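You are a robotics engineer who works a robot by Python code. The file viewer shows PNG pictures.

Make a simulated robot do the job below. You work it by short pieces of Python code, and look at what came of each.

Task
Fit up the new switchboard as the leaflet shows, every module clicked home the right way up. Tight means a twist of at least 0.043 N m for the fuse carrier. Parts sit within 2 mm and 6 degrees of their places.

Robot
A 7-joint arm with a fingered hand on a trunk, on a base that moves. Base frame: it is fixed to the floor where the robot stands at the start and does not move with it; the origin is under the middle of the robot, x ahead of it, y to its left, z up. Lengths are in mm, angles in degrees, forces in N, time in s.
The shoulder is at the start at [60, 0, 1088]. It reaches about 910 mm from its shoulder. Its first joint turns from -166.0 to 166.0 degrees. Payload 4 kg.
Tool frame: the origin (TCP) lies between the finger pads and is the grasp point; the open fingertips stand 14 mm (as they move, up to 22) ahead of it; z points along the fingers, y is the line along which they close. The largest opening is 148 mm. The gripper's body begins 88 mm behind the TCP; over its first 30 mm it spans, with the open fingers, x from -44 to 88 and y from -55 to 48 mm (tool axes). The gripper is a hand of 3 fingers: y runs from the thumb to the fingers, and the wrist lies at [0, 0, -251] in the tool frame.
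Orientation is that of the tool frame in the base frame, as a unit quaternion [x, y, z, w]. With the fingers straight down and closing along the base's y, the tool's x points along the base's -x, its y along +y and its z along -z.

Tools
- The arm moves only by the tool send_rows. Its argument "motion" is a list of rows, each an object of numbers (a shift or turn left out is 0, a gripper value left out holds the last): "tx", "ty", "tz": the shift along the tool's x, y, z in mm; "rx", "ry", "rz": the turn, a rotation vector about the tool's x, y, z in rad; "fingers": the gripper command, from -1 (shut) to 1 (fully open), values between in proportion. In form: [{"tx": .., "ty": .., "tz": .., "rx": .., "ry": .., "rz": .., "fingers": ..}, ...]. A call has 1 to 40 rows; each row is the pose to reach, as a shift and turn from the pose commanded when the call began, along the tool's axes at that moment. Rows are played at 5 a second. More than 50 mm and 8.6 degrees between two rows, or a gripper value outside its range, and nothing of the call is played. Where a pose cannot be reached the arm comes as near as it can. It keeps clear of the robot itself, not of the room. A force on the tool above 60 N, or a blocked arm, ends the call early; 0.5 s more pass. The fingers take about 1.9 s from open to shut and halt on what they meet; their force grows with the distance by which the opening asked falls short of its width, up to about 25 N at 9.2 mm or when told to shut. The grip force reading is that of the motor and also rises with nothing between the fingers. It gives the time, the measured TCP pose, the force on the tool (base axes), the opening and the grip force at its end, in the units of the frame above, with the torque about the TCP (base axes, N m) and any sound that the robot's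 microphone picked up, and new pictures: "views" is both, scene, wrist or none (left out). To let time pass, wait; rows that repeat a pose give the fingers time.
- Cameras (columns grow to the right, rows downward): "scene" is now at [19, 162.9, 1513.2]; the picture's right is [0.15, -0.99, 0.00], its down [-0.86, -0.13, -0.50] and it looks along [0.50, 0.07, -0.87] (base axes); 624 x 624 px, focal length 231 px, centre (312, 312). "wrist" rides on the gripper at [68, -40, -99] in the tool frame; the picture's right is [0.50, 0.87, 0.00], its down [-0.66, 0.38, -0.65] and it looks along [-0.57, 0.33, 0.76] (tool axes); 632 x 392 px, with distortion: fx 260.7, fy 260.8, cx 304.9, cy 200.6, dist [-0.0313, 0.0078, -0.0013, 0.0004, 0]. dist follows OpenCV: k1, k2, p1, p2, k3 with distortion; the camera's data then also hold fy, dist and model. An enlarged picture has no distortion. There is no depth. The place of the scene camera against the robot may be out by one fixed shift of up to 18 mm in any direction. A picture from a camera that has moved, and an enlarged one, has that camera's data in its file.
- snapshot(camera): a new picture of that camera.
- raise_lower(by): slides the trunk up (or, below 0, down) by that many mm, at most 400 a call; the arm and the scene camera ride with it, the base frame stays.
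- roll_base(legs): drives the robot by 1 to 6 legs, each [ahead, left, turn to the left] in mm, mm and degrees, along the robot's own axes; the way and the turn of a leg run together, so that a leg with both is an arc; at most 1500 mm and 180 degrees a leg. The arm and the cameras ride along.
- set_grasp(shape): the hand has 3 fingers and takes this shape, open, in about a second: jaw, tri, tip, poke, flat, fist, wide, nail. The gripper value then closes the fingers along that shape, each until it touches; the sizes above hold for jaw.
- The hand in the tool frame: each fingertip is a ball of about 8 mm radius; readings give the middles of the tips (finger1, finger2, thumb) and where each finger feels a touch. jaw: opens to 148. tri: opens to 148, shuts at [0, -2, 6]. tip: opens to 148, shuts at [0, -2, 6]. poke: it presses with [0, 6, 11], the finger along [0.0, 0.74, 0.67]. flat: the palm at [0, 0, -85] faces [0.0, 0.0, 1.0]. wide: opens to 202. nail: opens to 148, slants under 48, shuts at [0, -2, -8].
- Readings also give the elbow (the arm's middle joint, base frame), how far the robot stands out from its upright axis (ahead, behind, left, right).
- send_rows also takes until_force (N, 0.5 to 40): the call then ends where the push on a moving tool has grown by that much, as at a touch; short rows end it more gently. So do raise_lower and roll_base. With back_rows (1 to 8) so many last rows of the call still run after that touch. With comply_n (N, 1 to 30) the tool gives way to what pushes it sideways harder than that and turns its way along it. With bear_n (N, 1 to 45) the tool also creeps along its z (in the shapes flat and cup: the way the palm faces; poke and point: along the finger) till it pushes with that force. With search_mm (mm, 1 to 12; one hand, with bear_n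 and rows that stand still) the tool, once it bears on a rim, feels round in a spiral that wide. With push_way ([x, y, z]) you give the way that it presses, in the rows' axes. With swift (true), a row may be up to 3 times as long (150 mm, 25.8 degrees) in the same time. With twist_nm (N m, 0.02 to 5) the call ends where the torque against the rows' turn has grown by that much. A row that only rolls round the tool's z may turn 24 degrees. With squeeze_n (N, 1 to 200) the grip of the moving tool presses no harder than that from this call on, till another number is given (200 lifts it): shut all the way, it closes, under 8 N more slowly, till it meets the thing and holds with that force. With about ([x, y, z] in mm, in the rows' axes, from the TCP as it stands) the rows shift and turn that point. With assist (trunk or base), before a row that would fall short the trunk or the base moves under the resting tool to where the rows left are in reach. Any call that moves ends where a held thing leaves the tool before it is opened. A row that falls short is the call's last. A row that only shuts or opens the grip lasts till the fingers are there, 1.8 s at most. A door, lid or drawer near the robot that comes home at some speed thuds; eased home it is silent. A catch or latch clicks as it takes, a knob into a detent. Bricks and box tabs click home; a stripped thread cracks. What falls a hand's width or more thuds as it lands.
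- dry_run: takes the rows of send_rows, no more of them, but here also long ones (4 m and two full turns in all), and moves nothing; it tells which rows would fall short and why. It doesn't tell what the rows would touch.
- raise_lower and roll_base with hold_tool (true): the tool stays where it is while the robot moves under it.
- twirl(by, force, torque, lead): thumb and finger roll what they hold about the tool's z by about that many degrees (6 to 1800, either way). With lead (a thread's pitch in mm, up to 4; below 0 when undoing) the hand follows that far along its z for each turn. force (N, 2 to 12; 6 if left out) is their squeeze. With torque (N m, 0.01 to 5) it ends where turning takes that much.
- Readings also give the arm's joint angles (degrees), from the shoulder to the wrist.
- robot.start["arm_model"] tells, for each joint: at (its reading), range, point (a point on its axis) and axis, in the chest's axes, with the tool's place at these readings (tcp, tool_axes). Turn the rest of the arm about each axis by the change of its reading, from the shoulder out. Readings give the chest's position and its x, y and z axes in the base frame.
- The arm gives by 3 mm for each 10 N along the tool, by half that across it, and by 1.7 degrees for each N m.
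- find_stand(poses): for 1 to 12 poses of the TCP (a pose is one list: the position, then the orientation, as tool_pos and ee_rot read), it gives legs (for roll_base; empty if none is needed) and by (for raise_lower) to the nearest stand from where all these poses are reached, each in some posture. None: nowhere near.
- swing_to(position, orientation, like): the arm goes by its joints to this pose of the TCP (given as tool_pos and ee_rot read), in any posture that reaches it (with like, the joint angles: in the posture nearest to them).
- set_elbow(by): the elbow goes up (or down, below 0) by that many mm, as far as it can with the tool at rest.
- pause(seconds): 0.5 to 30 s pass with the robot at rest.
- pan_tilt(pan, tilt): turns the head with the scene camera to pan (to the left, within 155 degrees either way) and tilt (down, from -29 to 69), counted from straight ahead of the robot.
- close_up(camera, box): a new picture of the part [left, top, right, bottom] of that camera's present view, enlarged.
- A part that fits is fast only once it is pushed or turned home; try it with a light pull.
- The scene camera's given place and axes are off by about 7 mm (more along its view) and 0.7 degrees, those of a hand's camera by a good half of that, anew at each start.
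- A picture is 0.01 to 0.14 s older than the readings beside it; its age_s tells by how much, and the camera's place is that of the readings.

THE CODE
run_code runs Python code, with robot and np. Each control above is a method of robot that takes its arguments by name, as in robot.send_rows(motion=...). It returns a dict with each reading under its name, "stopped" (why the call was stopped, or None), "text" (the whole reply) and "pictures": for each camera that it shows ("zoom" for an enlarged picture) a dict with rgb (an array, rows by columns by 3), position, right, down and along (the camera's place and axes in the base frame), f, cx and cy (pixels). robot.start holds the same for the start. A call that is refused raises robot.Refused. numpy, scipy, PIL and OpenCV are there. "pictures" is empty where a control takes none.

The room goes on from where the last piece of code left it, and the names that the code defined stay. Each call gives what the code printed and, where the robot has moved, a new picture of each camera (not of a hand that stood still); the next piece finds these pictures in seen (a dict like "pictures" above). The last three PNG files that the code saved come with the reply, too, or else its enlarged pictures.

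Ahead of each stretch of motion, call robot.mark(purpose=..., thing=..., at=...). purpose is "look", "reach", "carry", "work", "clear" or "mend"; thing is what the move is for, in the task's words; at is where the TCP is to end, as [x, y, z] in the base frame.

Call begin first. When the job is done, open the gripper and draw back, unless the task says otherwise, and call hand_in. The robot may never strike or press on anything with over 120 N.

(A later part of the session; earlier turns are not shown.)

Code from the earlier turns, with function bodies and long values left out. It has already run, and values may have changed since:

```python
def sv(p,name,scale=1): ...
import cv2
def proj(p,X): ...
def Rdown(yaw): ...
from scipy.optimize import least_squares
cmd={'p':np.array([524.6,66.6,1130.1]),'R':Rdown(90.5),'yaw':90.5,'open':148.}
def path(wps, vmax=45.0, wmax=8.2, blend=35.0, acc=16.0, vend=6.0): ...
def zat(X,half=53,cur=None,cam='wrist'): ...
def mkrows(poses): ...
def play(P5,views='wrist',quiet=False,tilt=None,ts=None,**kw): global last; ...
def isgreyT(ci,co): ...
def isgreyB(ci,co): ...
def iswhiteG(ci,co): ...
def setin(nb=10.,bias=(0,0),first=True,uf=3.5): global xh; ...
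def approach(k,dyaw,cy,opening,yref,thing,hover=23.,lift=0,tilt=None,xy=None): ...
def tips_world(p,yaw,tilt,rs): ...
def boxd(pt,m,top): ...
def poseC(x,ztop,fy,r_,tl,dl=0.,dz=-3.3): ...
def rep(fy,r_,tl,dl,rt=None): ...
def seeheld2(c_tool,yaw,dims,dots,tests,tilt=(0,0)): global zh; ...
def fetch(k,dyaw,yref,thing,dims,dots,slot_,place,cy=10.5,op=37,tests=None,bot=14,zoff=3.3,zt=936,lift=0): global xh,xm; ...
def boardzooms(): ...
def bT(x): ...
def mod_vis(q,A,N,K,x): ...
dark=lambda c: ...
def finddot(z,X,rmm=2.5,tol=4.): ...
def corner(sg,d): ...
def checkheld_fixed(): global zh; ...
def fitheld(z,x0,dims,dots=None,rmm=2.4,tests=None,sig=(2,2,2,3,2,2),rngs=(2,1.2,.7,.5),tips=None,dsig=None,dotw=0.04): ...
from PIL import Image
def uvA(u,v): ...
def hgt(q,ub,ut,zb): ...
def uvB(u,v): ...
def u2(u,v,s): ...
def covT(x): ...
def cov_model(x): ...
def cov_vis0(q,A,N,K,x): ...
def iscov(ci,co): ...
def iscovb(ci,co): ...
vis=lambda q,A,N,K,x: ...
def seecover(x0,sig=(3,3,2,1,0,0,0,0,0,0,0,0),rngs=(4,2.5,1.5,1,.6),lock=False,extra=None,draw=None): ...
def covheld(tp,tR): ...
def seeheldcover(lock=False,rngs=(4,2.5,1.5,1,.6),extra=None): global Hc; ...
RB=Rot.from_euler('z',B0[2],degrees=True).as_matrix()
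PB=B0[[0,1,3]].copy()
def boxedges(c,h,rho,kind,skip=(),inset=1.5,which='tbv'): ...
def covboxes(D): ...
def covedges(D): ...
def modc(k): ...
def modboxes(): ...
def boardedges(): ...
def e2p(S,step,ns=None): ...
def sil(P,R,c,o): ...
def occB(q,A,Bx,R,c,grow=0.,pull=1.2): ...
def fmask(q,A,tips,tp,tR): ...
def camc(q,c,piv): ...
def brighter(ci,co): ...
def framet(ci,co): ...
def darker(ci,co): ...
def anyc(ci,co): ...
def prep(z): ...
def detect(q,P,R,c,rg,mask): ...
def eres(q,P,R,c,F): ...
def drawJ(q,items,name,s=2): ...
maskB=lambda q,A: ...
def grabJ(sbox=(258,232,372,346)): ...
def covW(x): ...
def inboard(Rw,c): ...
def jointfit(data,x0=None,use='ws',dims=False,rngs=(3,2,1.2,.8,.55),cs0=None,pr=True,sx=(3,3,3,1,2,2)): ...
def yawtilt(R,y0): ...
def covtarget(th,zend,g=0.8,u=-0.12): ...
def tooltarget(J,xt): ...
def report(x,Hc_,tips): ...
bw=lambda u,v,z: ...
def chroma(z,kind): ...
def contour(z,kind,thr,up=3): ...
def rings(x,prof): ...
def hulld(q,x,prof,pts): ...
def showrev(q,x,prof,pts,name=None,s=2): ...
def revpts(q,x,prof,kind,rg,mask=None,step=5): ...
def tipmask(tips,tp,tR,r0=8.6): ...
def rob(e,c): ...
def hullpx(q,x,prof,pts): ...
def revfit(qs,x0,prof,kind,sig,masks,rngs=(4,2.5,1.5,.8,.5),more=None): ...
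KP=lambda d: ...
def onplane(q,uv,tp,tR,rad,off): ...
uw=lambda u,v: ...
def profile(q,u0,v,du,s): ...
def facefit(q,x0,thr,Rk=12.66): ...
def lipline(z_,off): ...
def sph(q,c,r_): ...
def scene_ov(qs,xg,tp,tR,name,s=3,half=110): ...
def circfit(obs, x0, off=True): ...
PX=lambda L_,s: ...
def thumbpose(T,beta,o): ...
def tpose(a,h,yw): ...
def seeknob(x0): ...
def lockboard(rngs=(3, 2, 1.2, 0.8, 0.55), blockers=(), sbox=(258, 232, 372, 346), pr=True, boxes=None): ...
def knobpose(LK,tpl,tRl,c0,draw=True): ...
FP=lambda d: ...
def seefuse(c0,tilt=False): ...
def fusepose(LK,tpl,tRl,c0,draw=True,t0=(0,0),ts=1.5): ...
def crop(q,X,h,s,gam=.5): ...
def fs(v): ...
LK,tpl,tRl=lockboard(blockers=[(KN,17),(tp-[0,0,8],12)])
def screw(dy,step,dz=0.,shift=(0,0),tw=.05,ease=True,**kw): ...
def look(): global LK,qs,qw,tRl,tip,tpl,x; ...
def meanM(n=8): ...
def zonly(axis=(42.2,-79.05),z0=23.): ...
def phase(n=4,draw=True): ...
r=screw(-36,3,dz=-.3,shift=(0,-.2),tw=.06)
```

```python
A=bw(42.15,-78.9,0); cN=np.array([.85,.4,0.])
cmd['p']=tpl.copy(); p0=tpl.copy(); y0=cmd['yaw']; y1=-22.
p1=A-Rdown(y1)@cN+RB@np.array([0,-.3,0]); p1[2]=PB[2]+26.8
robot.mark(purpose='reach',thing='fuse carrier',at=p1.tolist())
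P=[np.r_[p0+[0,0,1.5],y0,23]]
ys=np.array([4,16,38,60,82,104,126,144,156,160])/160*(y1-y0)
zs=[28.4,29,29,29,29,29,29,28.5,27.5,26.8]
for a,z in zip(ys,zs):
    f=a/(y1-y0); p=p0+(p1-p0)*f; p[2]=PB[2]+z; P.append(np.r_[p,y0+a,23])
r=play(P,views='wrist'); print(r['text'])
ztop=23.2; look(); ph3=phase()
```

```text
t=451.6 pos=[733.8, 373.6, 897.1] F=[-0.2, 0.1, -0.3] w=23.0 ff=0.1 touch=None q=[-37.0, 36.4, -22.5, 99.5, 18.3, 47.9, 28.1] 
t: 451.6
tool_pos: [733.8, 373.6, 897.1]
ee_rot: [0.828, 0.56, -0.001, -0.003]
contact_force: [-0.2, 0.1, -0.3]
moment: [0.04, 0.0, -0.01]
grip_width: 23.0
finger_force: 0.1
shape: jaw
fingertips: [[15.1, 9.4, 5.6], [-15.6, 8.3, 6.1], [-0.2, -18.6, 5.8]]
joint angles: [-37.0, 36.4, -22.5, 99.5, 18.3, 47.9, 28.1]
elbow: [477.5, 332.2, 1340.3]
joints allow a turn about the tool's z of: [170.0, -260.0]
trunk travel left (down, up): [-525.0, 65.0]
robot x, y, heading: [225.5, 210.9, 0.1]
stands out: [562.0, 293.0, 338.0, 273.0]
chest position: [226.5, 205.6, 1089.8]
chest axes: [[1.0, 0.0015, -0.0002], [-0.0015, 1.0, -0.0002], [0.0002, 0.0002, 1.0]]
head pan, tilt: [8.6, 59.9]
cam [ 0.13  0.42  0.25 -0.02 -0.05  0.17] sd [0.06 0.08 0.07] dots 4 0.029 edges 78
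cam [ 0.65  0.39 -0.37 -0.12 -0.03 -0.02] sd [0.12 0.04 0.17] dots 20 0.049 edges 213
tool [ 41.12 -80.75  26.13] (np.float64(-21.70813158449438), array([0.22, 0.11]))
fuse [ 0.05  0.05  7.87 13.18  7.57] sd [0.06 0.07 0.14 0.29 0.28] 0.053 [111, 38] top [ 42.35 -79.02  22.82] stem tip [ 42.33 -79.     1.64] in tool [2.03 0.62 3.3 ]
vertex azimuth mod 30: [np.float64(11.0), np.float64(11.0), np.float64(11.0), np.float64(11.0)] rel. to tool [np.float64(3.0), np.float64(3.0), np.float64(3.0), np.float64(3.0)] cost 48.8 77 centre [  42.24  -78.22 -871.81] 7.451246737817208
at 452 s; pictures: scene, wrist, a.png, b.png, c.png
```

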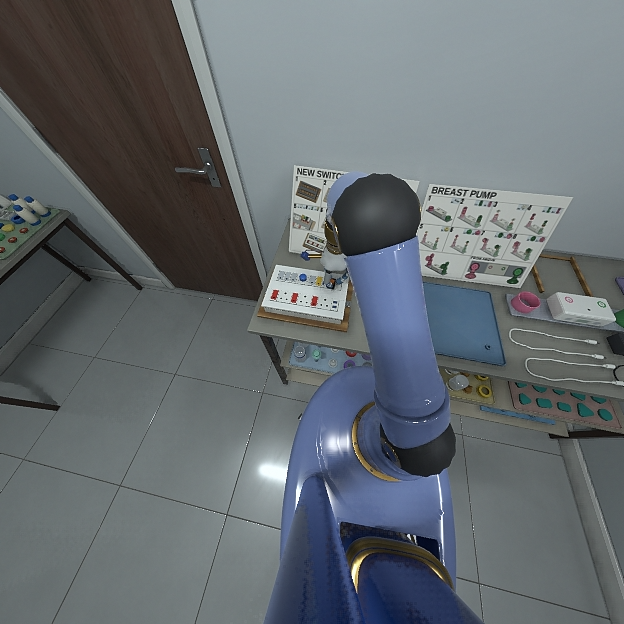

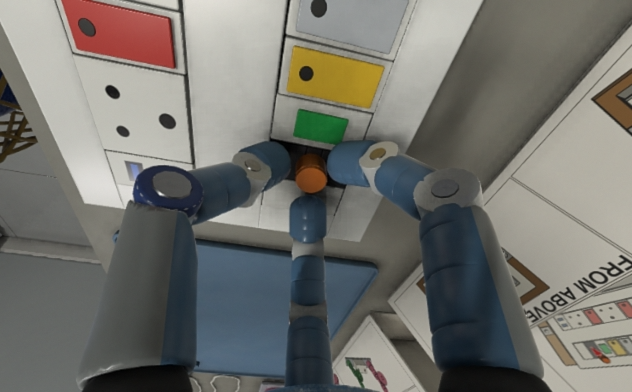

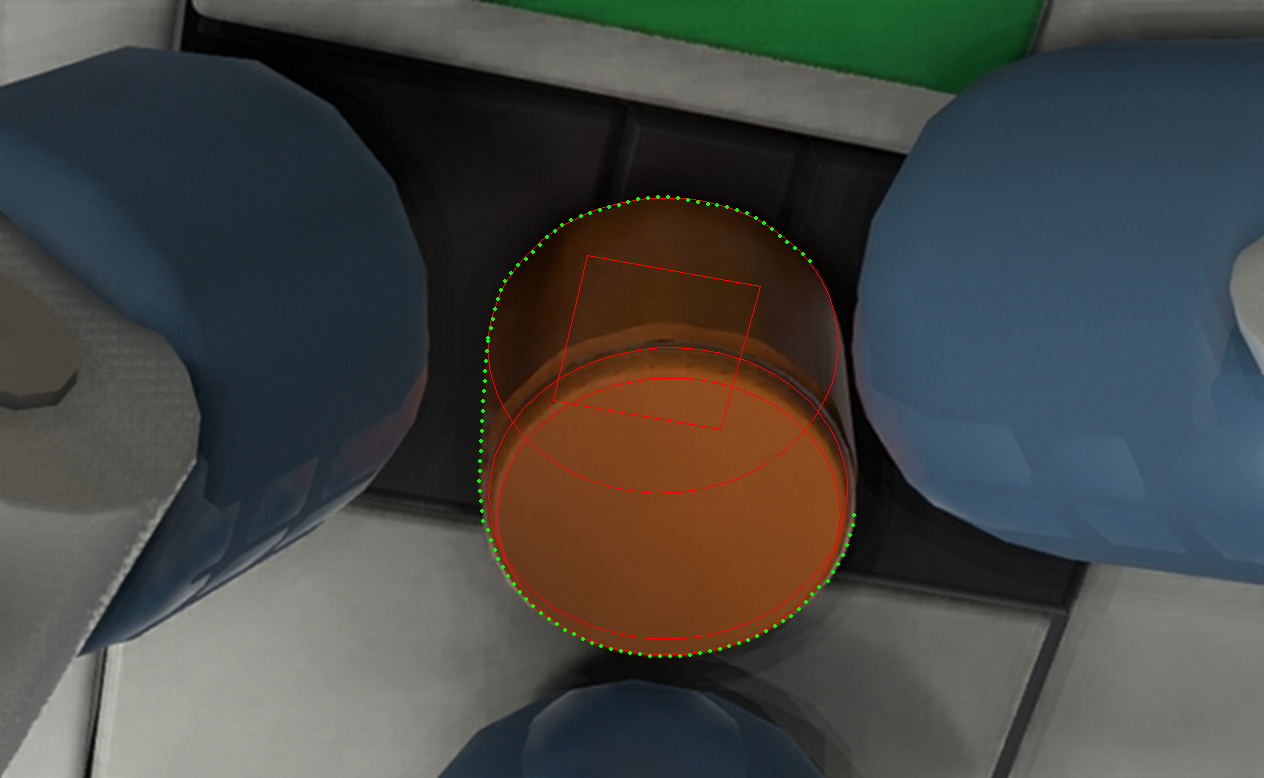

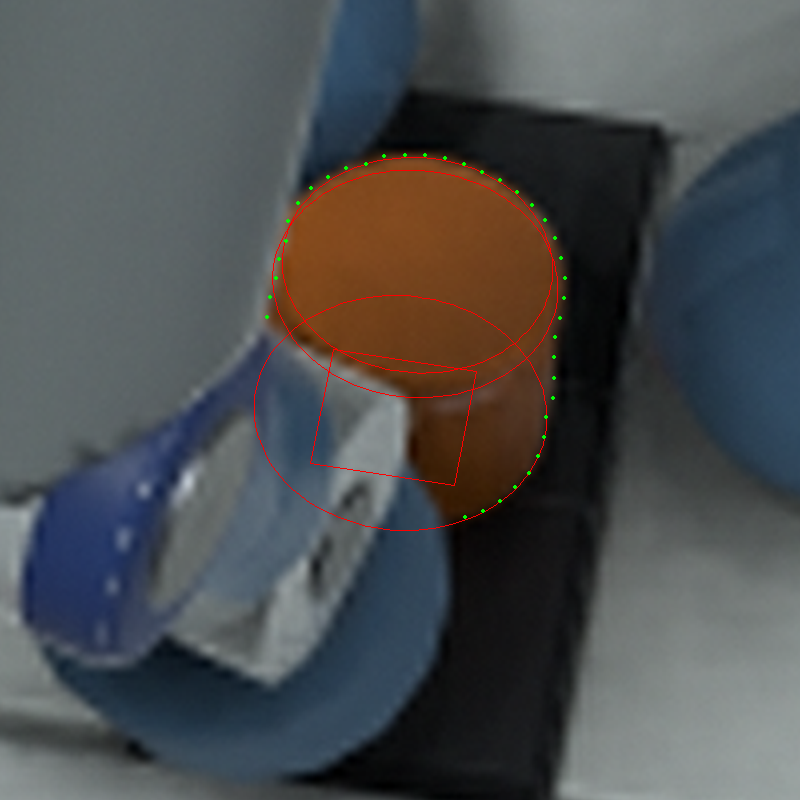

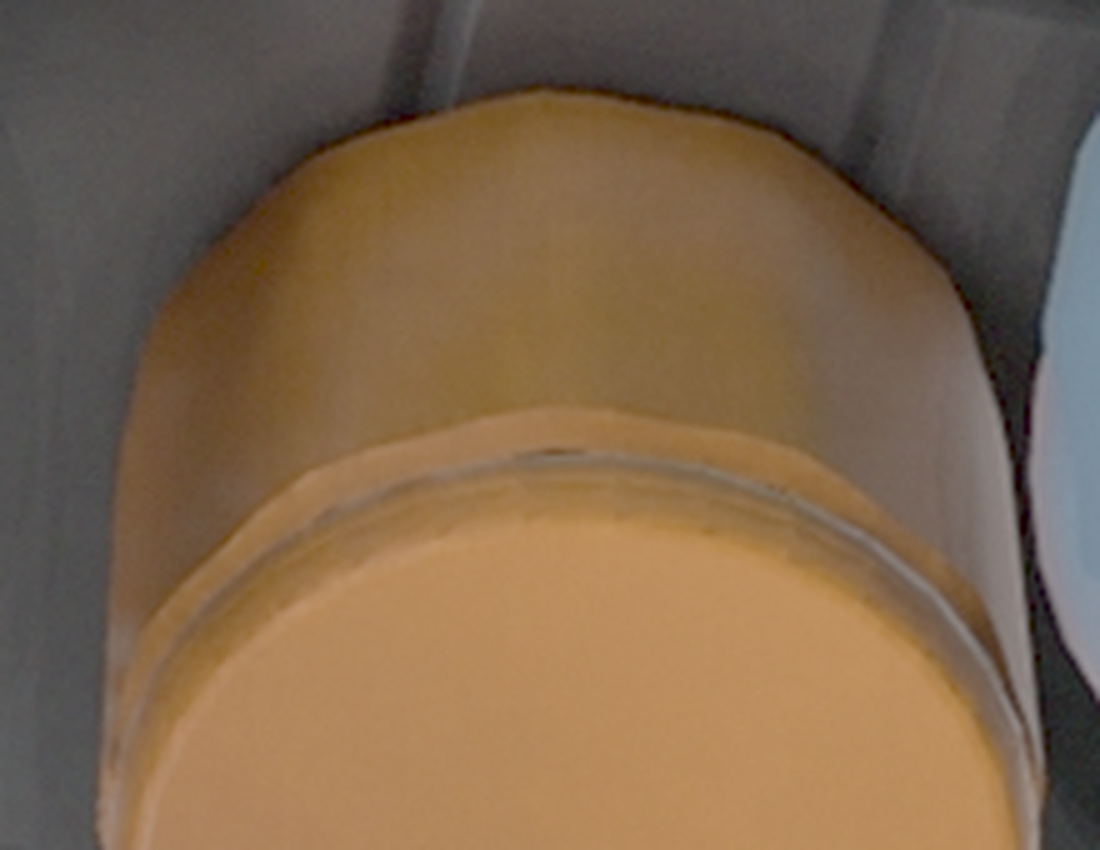

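```python
cmd['p']=tpl.copy(); p0=tpl.copy(); p1=p0+tRl@np.array([.95,.1,0]); p1[2]=PB[2]+24.3; p2=p1-[0,0,.7]
robot.mark(purpose='reach',thing='fuse carrier',at=p2.tolist())
y=cmd['yaw']
r=play([np.r_[(p0+p1)/2,y,19],np.r_[p1,y,18.5],np.r_[p1,y,0],np.r_[p2,y,0],np.r_[p2,y,0]],squeeze_n=14,views='wrist'); print(r['text'])
look(); ph4=phase()
```

```text
t=453.3 pos=[734.7, 373.2, 895.6] F=[0.3, -0.3, 1.7] w=17.6 ff=14.2 touch=[[7.2, 4.3, 3.8], [-5.3, 3.2, 4.4], [1.3, -9.5, 4.8]] q=[-36.9, 36.8, -22.4, 99.2, 18.4, 47.8, 28.1] 
t: 453.3
tool_pos: [734.7, 373.2, 895.6]
ee_rot: [0.829, 0.559, -0.002, -0.003]
contact_force: [0.3, -0.3, 1.7]
moment: [-0.01, 0.04, 0.06]
grip_width: 17.6
finger_force: 14.2
shape: jaw
fingertips: [[12.0, 6.6, 4.5], [-10.0, 6.1, 4.1], [0.9, -13.4, 4.2]]
touch: [[7.2, 4.3, 3.8], [-5.3, 3.2, 4.4], [1.3, -9.5, 4.8]]
joint angles: [-36.9, 36.8, -22.4, 99.2, 18.4, 47.8, 28.1]
elbow: [477.1, 334.1, 1342.0]
joints allow a turn about the tool's z of: [170.0, -260.0]
trunk travel left (down, up): [-525.0, 65.0]
robot x, y, heading: [225.5, 210.9, 0.1]
stands out: [561.0, 293.0, 338.0, 273.0]
chest position: [226.3, 205.4, 1089.8]
chest axes: [[1.0, 0.0015, 0.0], [-0.0015, 1.0, -0.0001], [0.0, 0.0001, 1.0]]
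head pan, tilt: [8.6, 59.9]
cam [ 0.96 -0.35 -0.43  0.03 -0.06  0.17] sd [0.06 0.08 0.07] dots 4 0.027 edges 81
cam [ 0.68  0.55 -0.33 -0.11 -0.03 -0.02] sd [0.11 0.03 0.16] dots 20 0.032 edges 214
tool [ 42.36 -80.34  24.27] (np.float64(-21.90842330561041), array([0.26, 0.12]))
fuse [ 0.04 -0.    7.81 13.22  7.56] sd [0.1  0.12 0.22 0.3  0.3 ] 0.044 [49, 12] top [ 42.41 -79.1   22.63] stem tip [ 42.41 -79.08   1.41] in tool [ 1.18 -0.36  1.65]
vertex azimuth mod 30: [np.float64(11.0), np.float64(11.0), np.float64(11.0), np.float64(12.0)] rel. to tool [np.float64(3.0), np.float64(3.0), np.float64(3.0), np.float64(4.0)] cost 44.0 76 centre [  42.37  -78.41 -871.81] 7.629782294941661
at 453 s; pictures: scene, wrist, a.png, b.png, c.png
```

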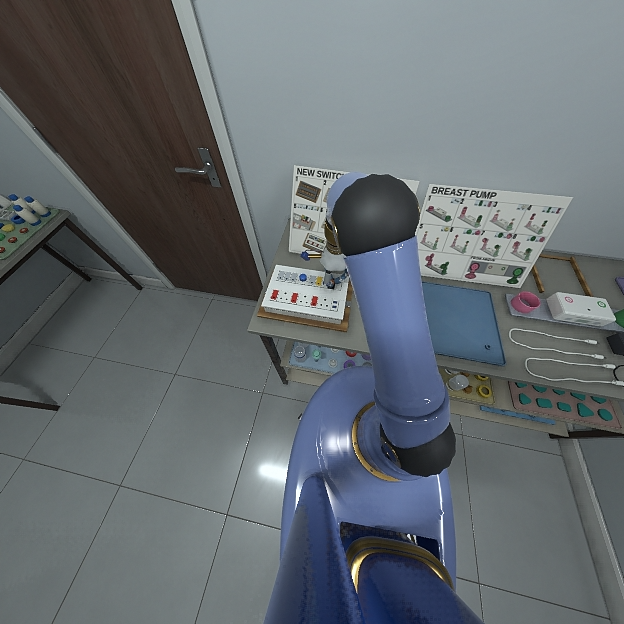

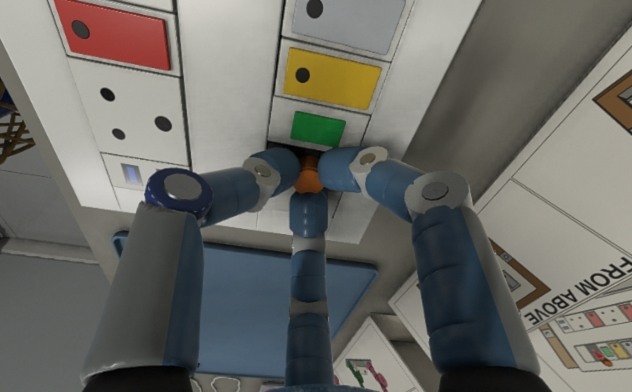

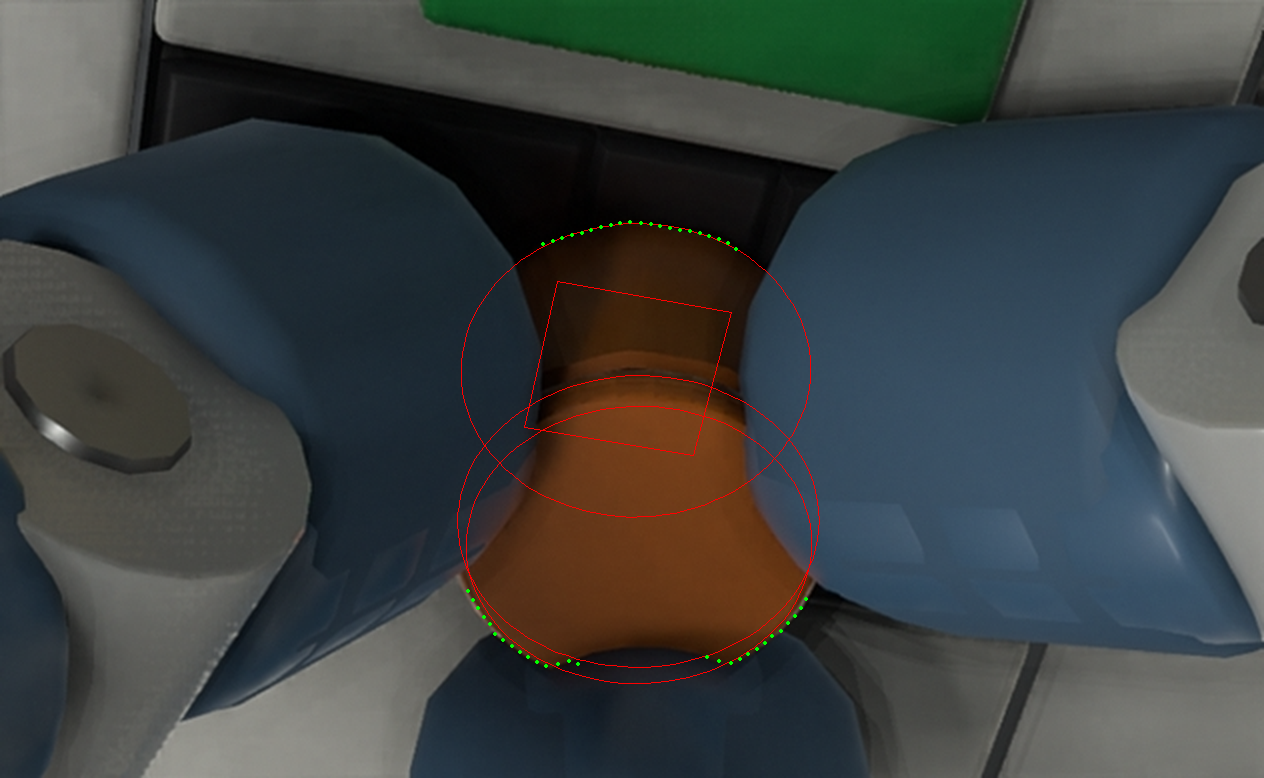

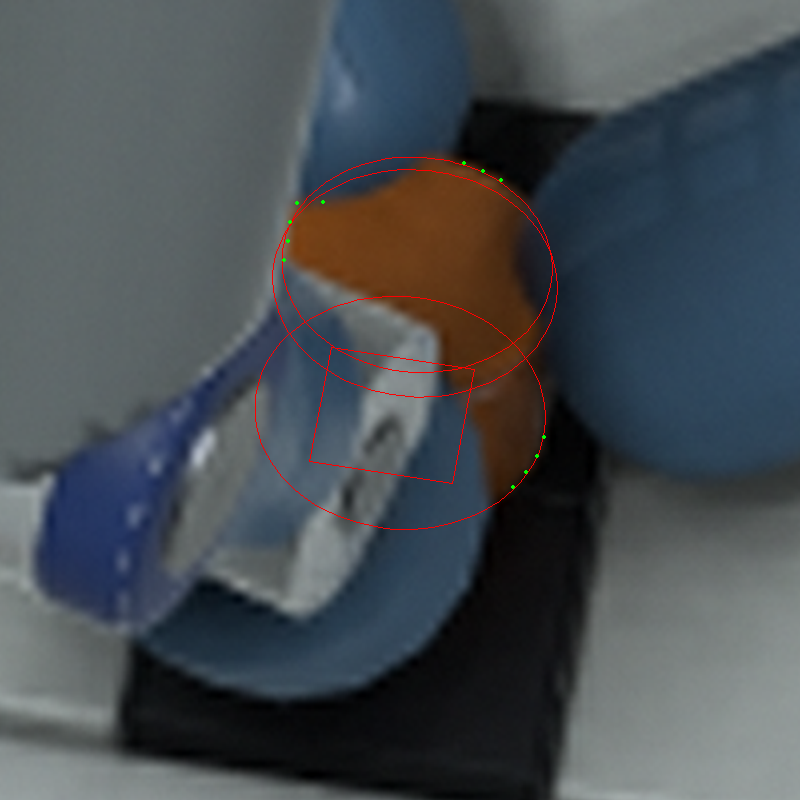

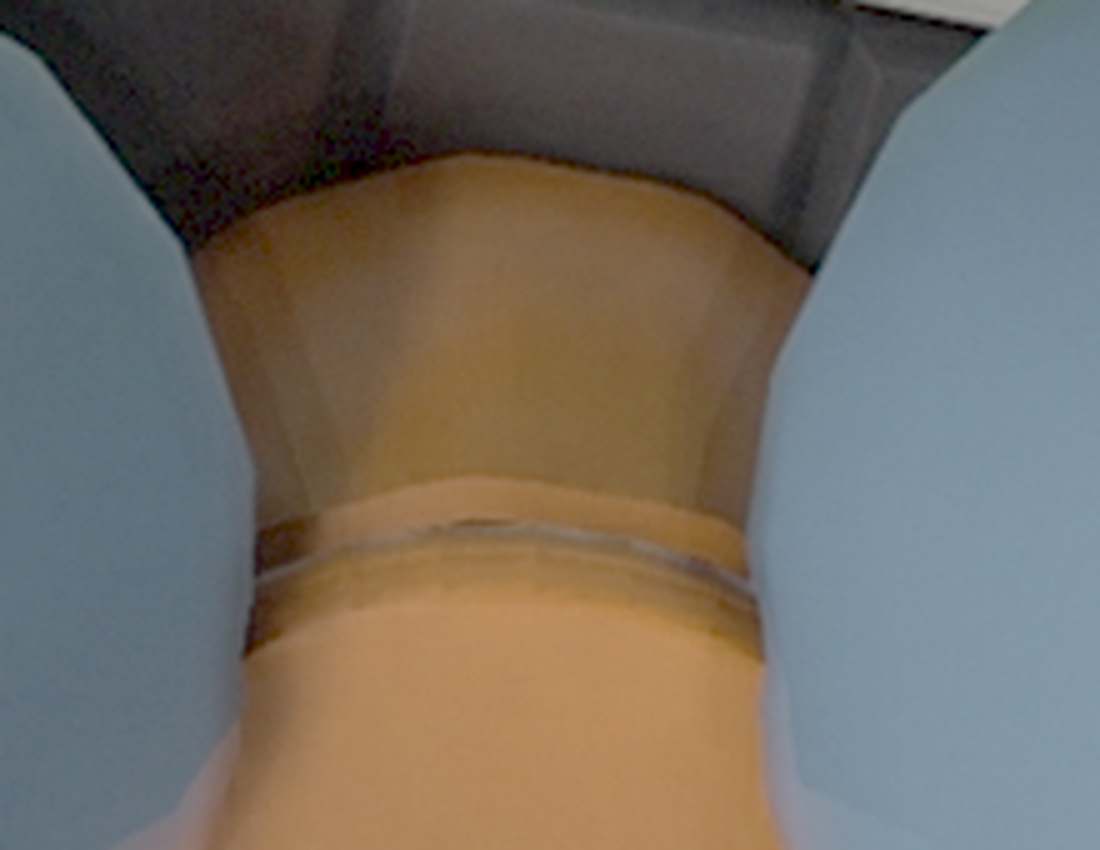

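```python
M0=meanM(3)
cmd['p']=tpl.copy(); cN=np.array([.9,0.,0.])
robot.mark(purpose='work',thing='fuse carrier',at=tpl.tolist())
r=screw(-45,3,dz=-.7,shift=(0,0),tw=.06); print(r['text'])
M=meanM(4)
look(); ph5=phase()
```

```text
Mz [0.03 0.   0.04] mean [0.02, 0.02, 0.023] sd [0.016, 0.008, 0.017] F [-0.01 -0.36  1.88]
t=459.2 pos=[734.6, 374.1, 896.3] F=[0.3, -0.6, 2.5] w=17.9 ff=13.6 touch=[[8.9, 4.0, 5.0], [-6.4, 2.5, 4.5], [1.2, -9.8, 5.3]] q=[-44.8, 39.0, -33.4, 99.8, 27.7, 49.6, 64.1] ['stopped in row 15: the torque grew by the amount asked; the commanded pose is now the measured one']
yaw -64.99206346782091 [0.42 0.08] moment [-0.02, -0.03, 0.12]
t: 459.2
tool_pos: [734.6, 374.1, 896.3]
ee_rot: [0.977, 0.215, 0.0, -0.005]
contact_force: [0.3, -0.6, 2.5]
moment: [-0.02, -0.03, 0.12]
grip_width: 17.9
finger_force: 13.6
shape: jaw
fingertips: [[12.1, 6.2, 4.1], [-10.2, 4.5, 3.4], [0.2, -13.3, 3.8]]
touch: [[8.9, 4.0, 5.0], [-6.4, 2.5, 4.5], [1.2, -9.8, 5.3]]
joint angles: [-44.8, 39.0, -33.4, 99.8, 27.7, 49.6, 64.1]
elbow: [468.4, 358.9, 1334.4]
joints allow a turn about the tool's z of: [130.0, -300.0]
trunk travel left (down, up): [-525.0, 65.0]
robot x, y, heading: [225.5, 210.9, 0.1]
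stands out: [578.0, 293.0, 338.0, 273.0]
chest position: [226.3, 205.5, 1089.5]
chest axes: [[1.0, 0.0016, 0.0], [-0.0016, 1.0, -0.0001], [0.0, 0.0001, 1.0]]
head pan, tilt: [8.6, 59.9]
stopped in row 15: the torque grew by the amount asked; the commanded pose is now the measured one
Mz [0.08 0.07 0.1  0.07] mean [-0.008, -0.022, 0.08] sd [0.018, 0.018, 0.012] F [-0.28 -0.17  1.85]
cam [-0.24 -0.36 -1.01  0.   -0.06  0.06] sd [0.05 0.05 0.09] dots 5 0.049 edges 102
cam [ 0.93  0.63 -0.76 -0.09 -0.04 -0.01] sd [0.15 0.05 0.21] dots 20 0.048 edges 168
tool [ 41.24 -80.03  24.59] (np.float64(-64.91852111340536), array([0.4 , 0.15]))
fuse [-0.   -0.01  7.8  13.2   7.56] sd [0.12 0.2  0.3  0.3  0.3 ] 0.032 [44, 3] top [ 42.16 -78.94  23.03] stem tip [ 42.16 -78.94   1.83] in tool [ 1.32 -0.52  1.56]
vertex azimuth mod 30: [np.float64(18.0), np.float64(18.0), np.float64(18.0), np.float64(18.0)] rel. to tool [np.float64(22.992063467820913), np.float64(22.992063467820913), np.float64(22.992063467820913), np.float64(22.992063467820913)] cost 31.6 77 centre [  42.16  -79.1  -871.81] 8.103385436189338
at 461 s; pictures: scene, wrist, a.png, b.png, c.png
```

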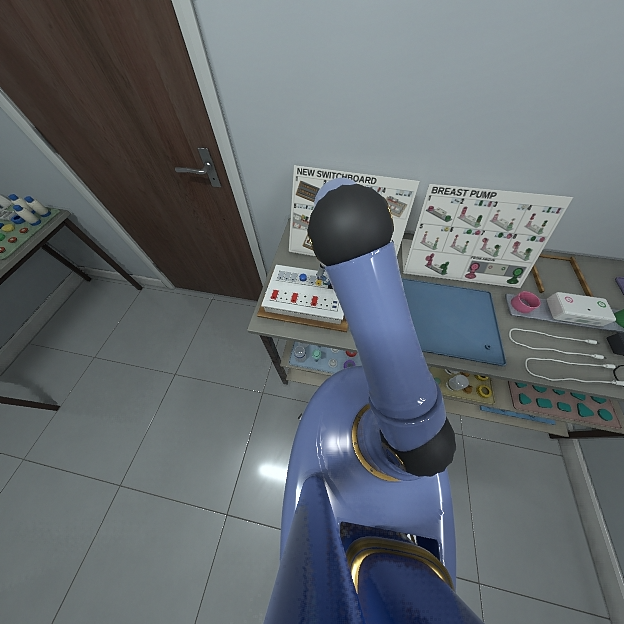

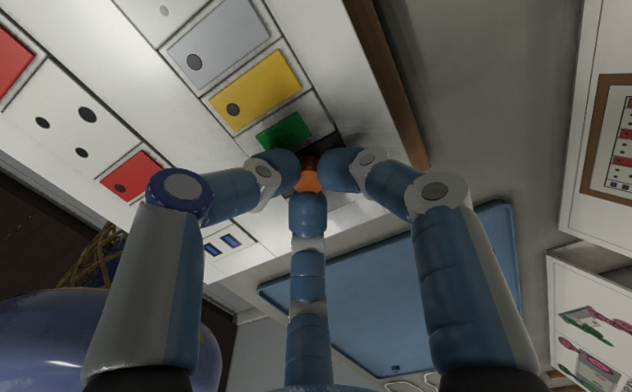

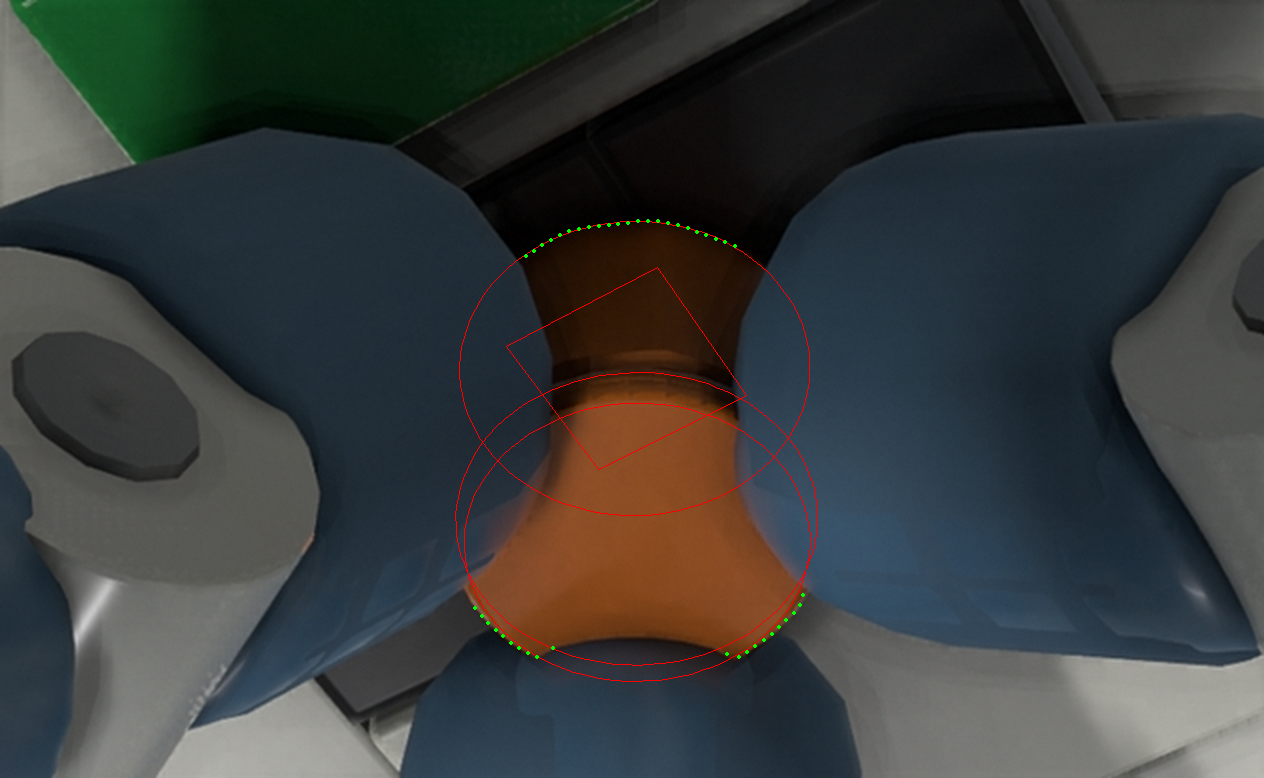

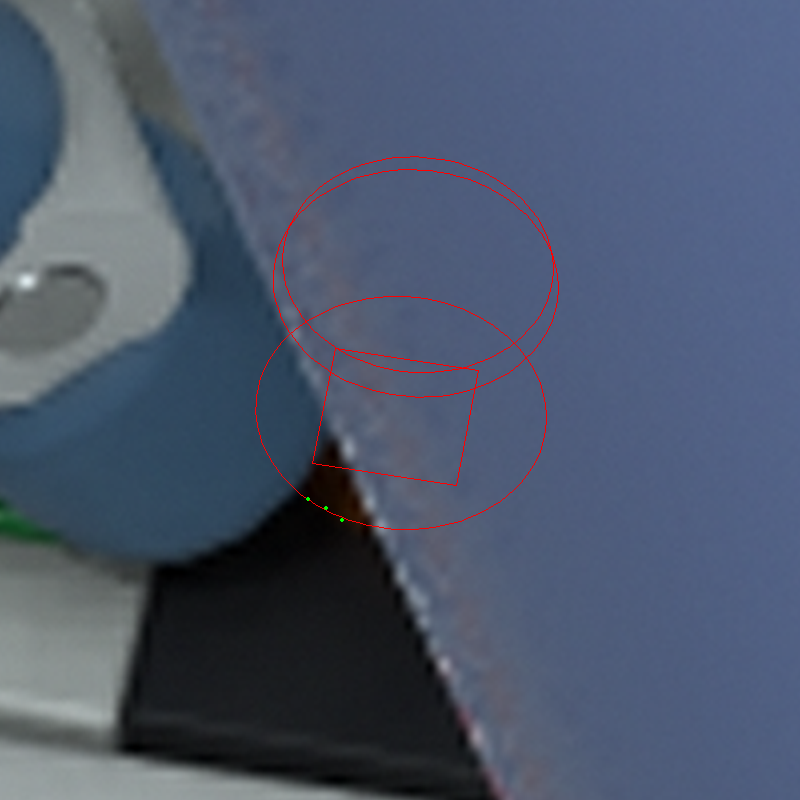

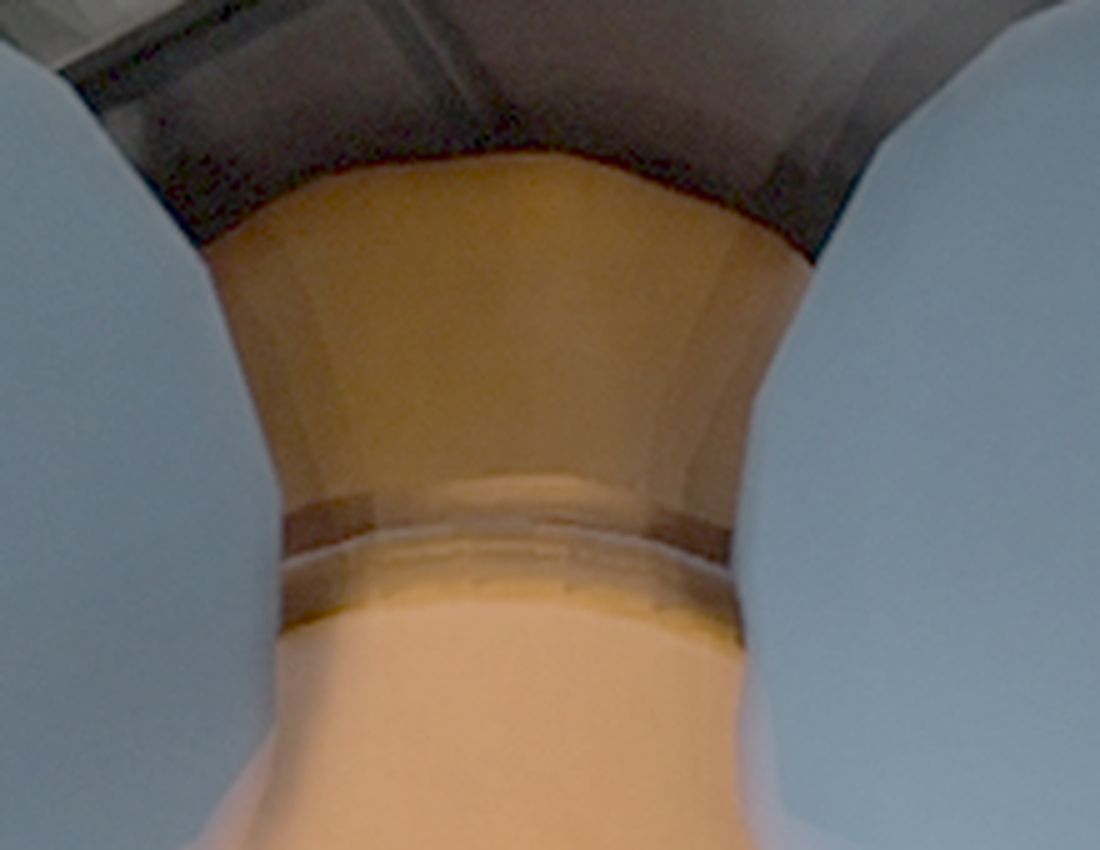

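```python
cmd['p']=tpl.copy(); p0=tpl.copy(); y=cmd['yaw']
end=np.array([600,110,1010.])
robot.mark(purpose='clear',thing='fuse carrier',at=end.tolist())
head=[np.r_[p0+[0,0,1.2],y,21],np.r_[p0+[0,0,3.5],y,27],np.r_[p0+[0,0,10],y,32]]
sav=dict(cmd); cmd.update(p=p0+[0,0,10],open=32.)
tail=path([[p0[0]-3,p0[1]-3,975,y+3,75],[*end,-20,148]],vmax=42,acc=14,vend=9,blend=45); cmd.update(sav)
P=np.vstack([head,tail]); print(len(P)); print(robot.dry_run(motion=mkrows([(w[:3],Rdown(w[3]),w[4]) for w in P]))['text'])
r=play(P,views='both'); print(r['text'])
z=robot.close_up(camera='scene',box=[258,246,362,350])['pictures']['zoom']; sv(z,'a.png',2)
sv(zat(bw(42,-60,15),half=17,cam='scene'),'b.png',1.5)
```

```text
14
every row is in reach
fingertips at the last pose, as now bent (base frame): [[609.0, 117.0, 1004.0], [601.0, 97.0, 1005.0], [586.0, 113.0, 1004.0]]
t=464.8 pos=[599.2, 108.6, 1008.1] F=[0.4, 0.9, -0.5] w=123.2 ff=0.0 touch=None q=[-24.8, 2.9, -43.3, 125.1, 2.8, 53.1, 0.5] 
t: 464.8
tool_pos: [599.2, 108.6, 1008.1]
ee_rot: [0.823, 0.568, 0.001, -0.003]
contact_force: [0.4, 0.9, -0.5]
moment: [-0.01, 0.0, 0.01]
grip_width: 123.2
finger_force: 0.0
shape: jaw
fingertips: [[62.5, 36.8, 6.2], [-64.5, 36.3, 5.6], [0.1, -74.3, 5.5]]
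joint angles: [-24.8, 2.9, -43.3, 125.1, 2.8, 53.1, 0.5]
elbow: [335.8, 202.8, 1421.4]
joints allow a turn about the tool's z of: [170.0, -170.0]
trunk travel left (down, up): [-525.0, 65.0]
robot x, y, heading: [225.5, 210.9, 0.1]
stands out: [445.0, 293.0, 338.0, 273.0]
chest position: [226.3, 205.4, 1089.6]
chest axes: [[1.0, 0.0015, 0.0], [-0.0015, 1.0, 0.0], [0.0, 0.0, 1.0]]
head pan, tilt: [8.6, 59.9]
at 465 s; pictures: scene, wrist, a.png, b.png
```

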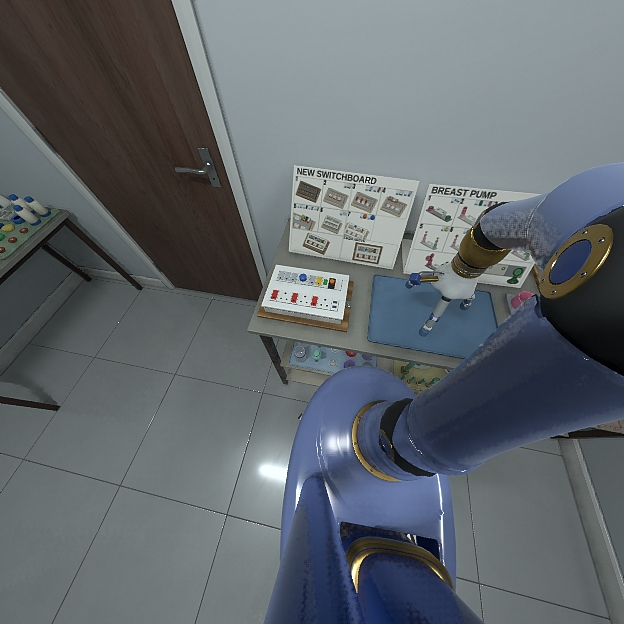

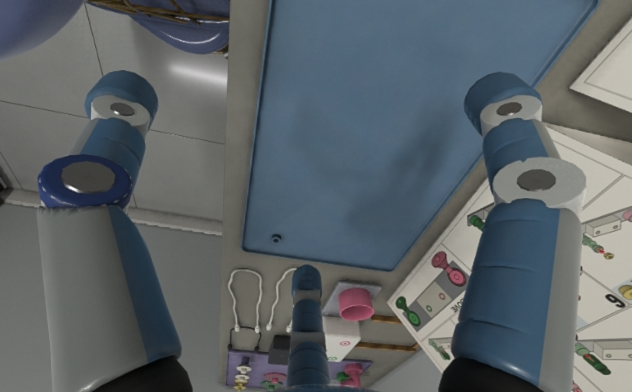

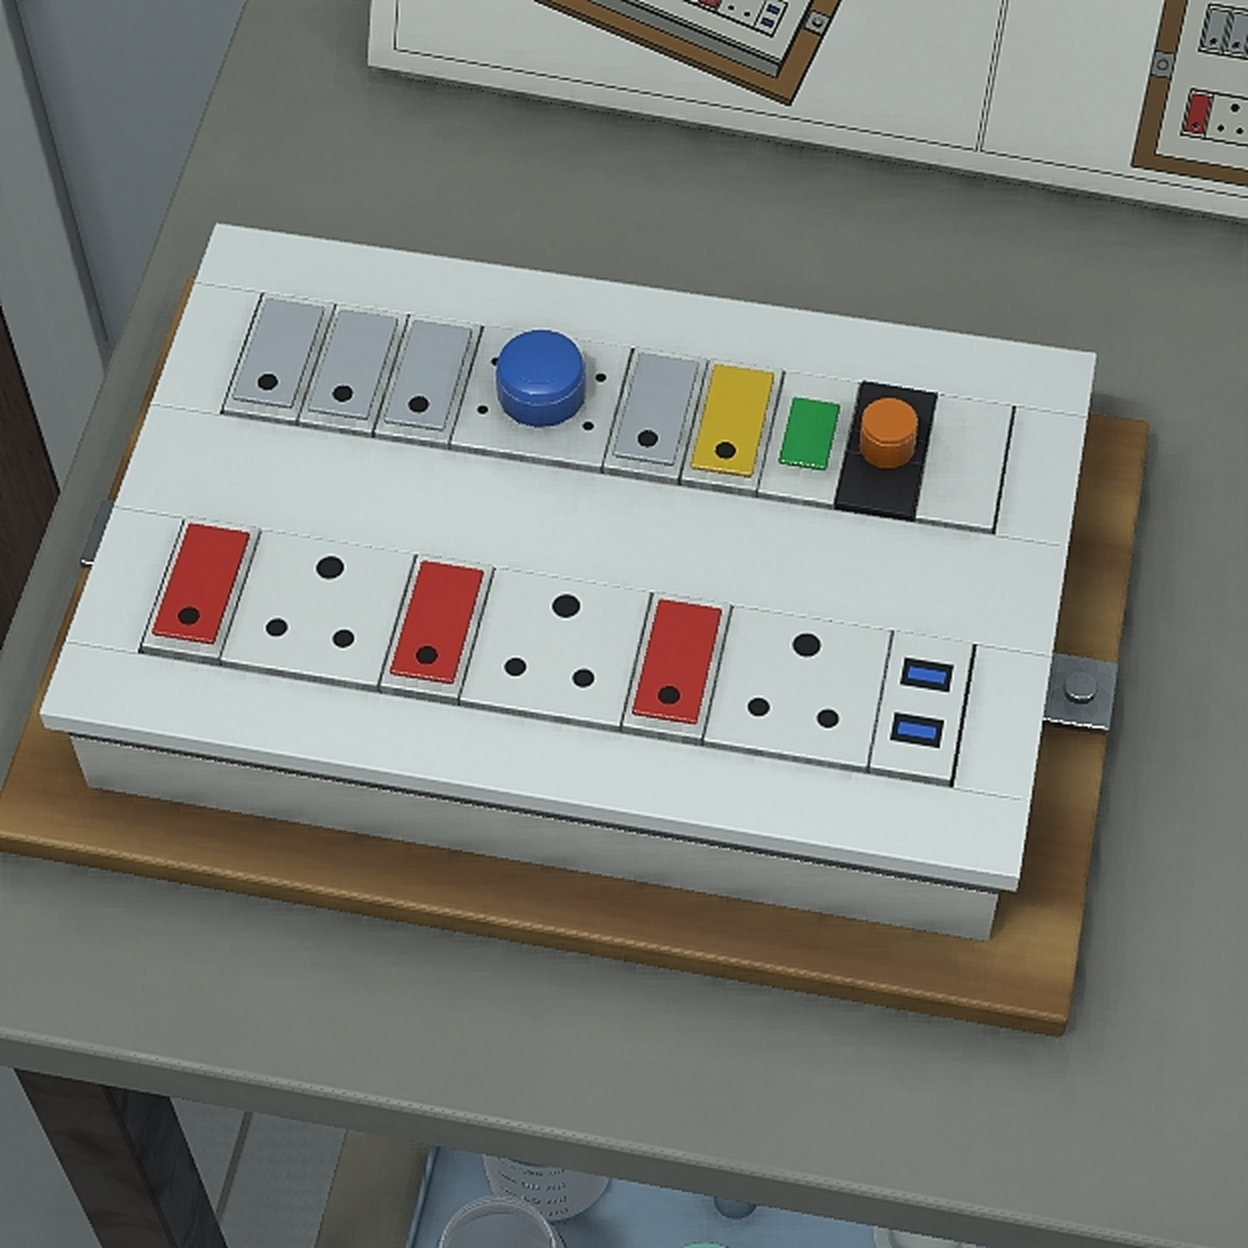

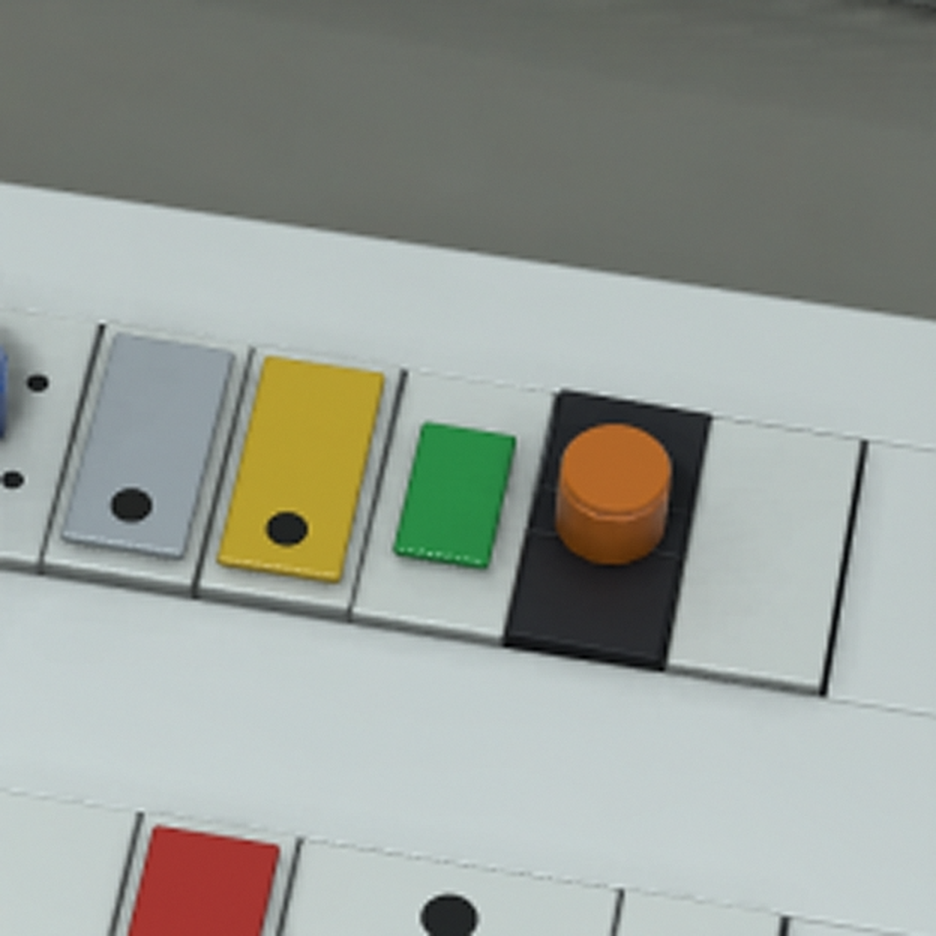

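```python
sk=zat(bw(42,-79,17),half=19,cam='scene'); q=camc(prep(sk),*LK[1]); al=lambda q,A:np.ones(len(A),bool)
x,pts,sd,med=revfit([q],np.r_[bw(42.1,-79,23),0,0,7.8,13.18,7.57],FP,'F',[.15,1,2,1,1,0,0,0],[al],rngs=(1.5,.8,.5)); print('carrier top',RB.T@(x[:3]-PB),'tilt',x[3:5],sd[:5])
z=robot.close_up(camera='scene',box=[258,246,362,350])['pictures']['zoom']; q=camc(prep(z),*LK[1])
uu,vv=np.meshgrid(np.linspace(100,-100,800),np.linspace(150,-150,1200),indexing='ij')
X=PB+np.stack([uu,vv,np.full_like(uu,10.)],-1).reshape(-1,3)@RB.T; uv=proj(q,X).reshape(800,1200,2).astype(np.float32)
Image.fromarray(cv2.remap(q['rgb'],uv[...,0],uv[...,1],cv2.INTER_CUBIC)).save('a.png')
sv(robot.close_up(camera='scene',box=[350,236,386,272])['pictures']['zoom'],'b.png',1.6)
```

```text
carrier top [ 42.09 -78.99  22.93] tilt [0.05 0.11] [0.15 0.1  0.26 0.67 0.93]
at 465 s; pictures: a.png, b.png
```

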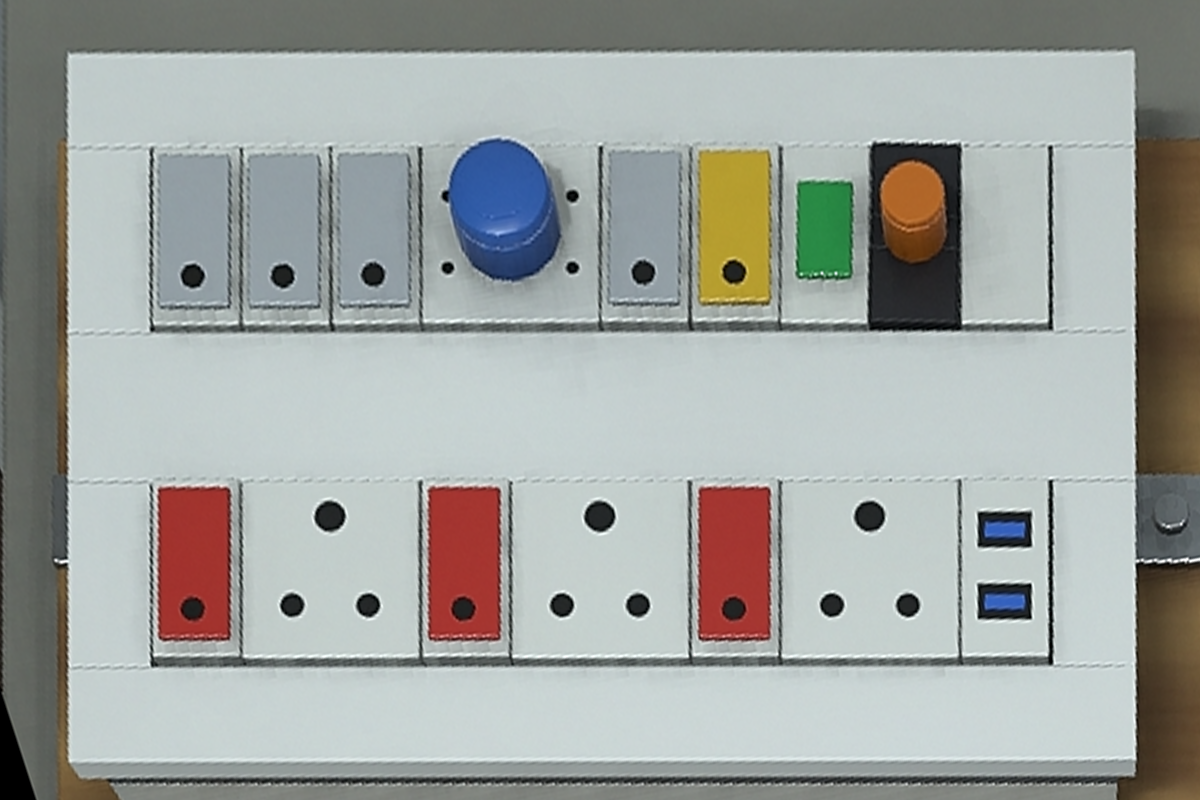

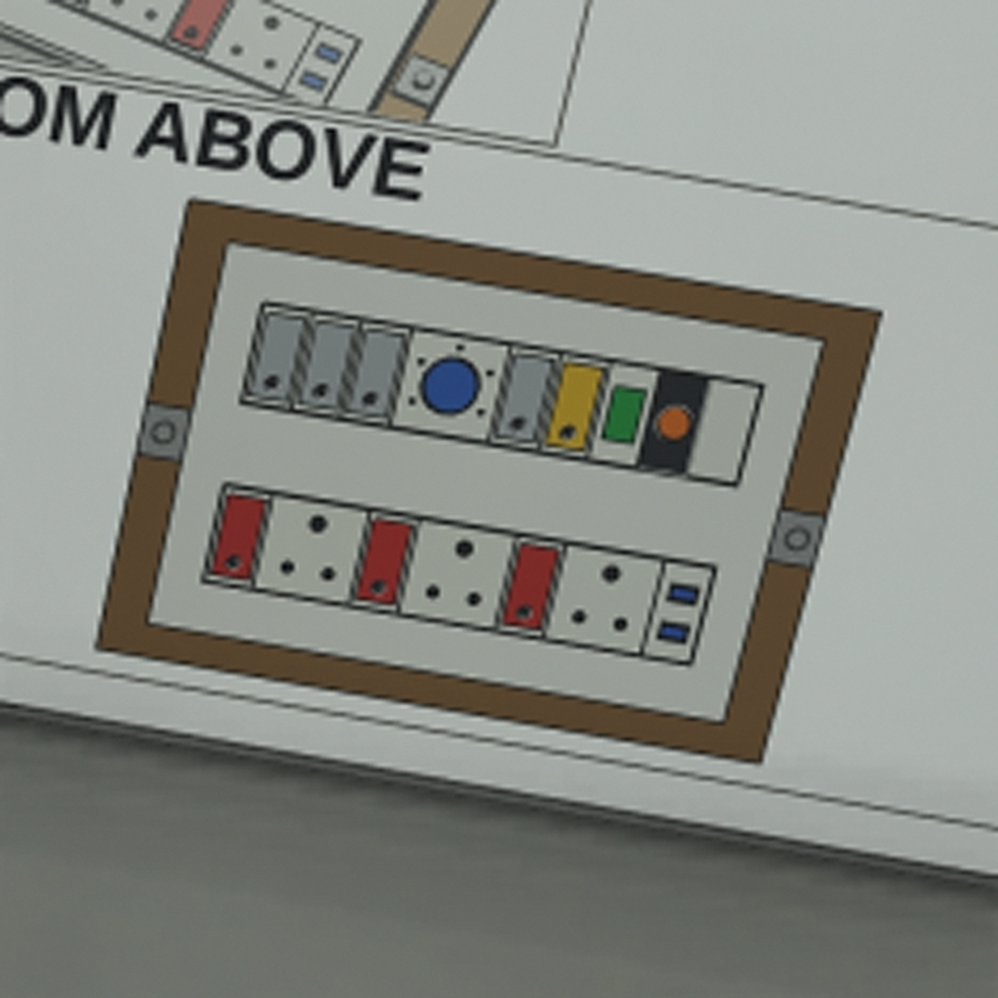

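Request:
hand_in()

```text
Handed in.
```

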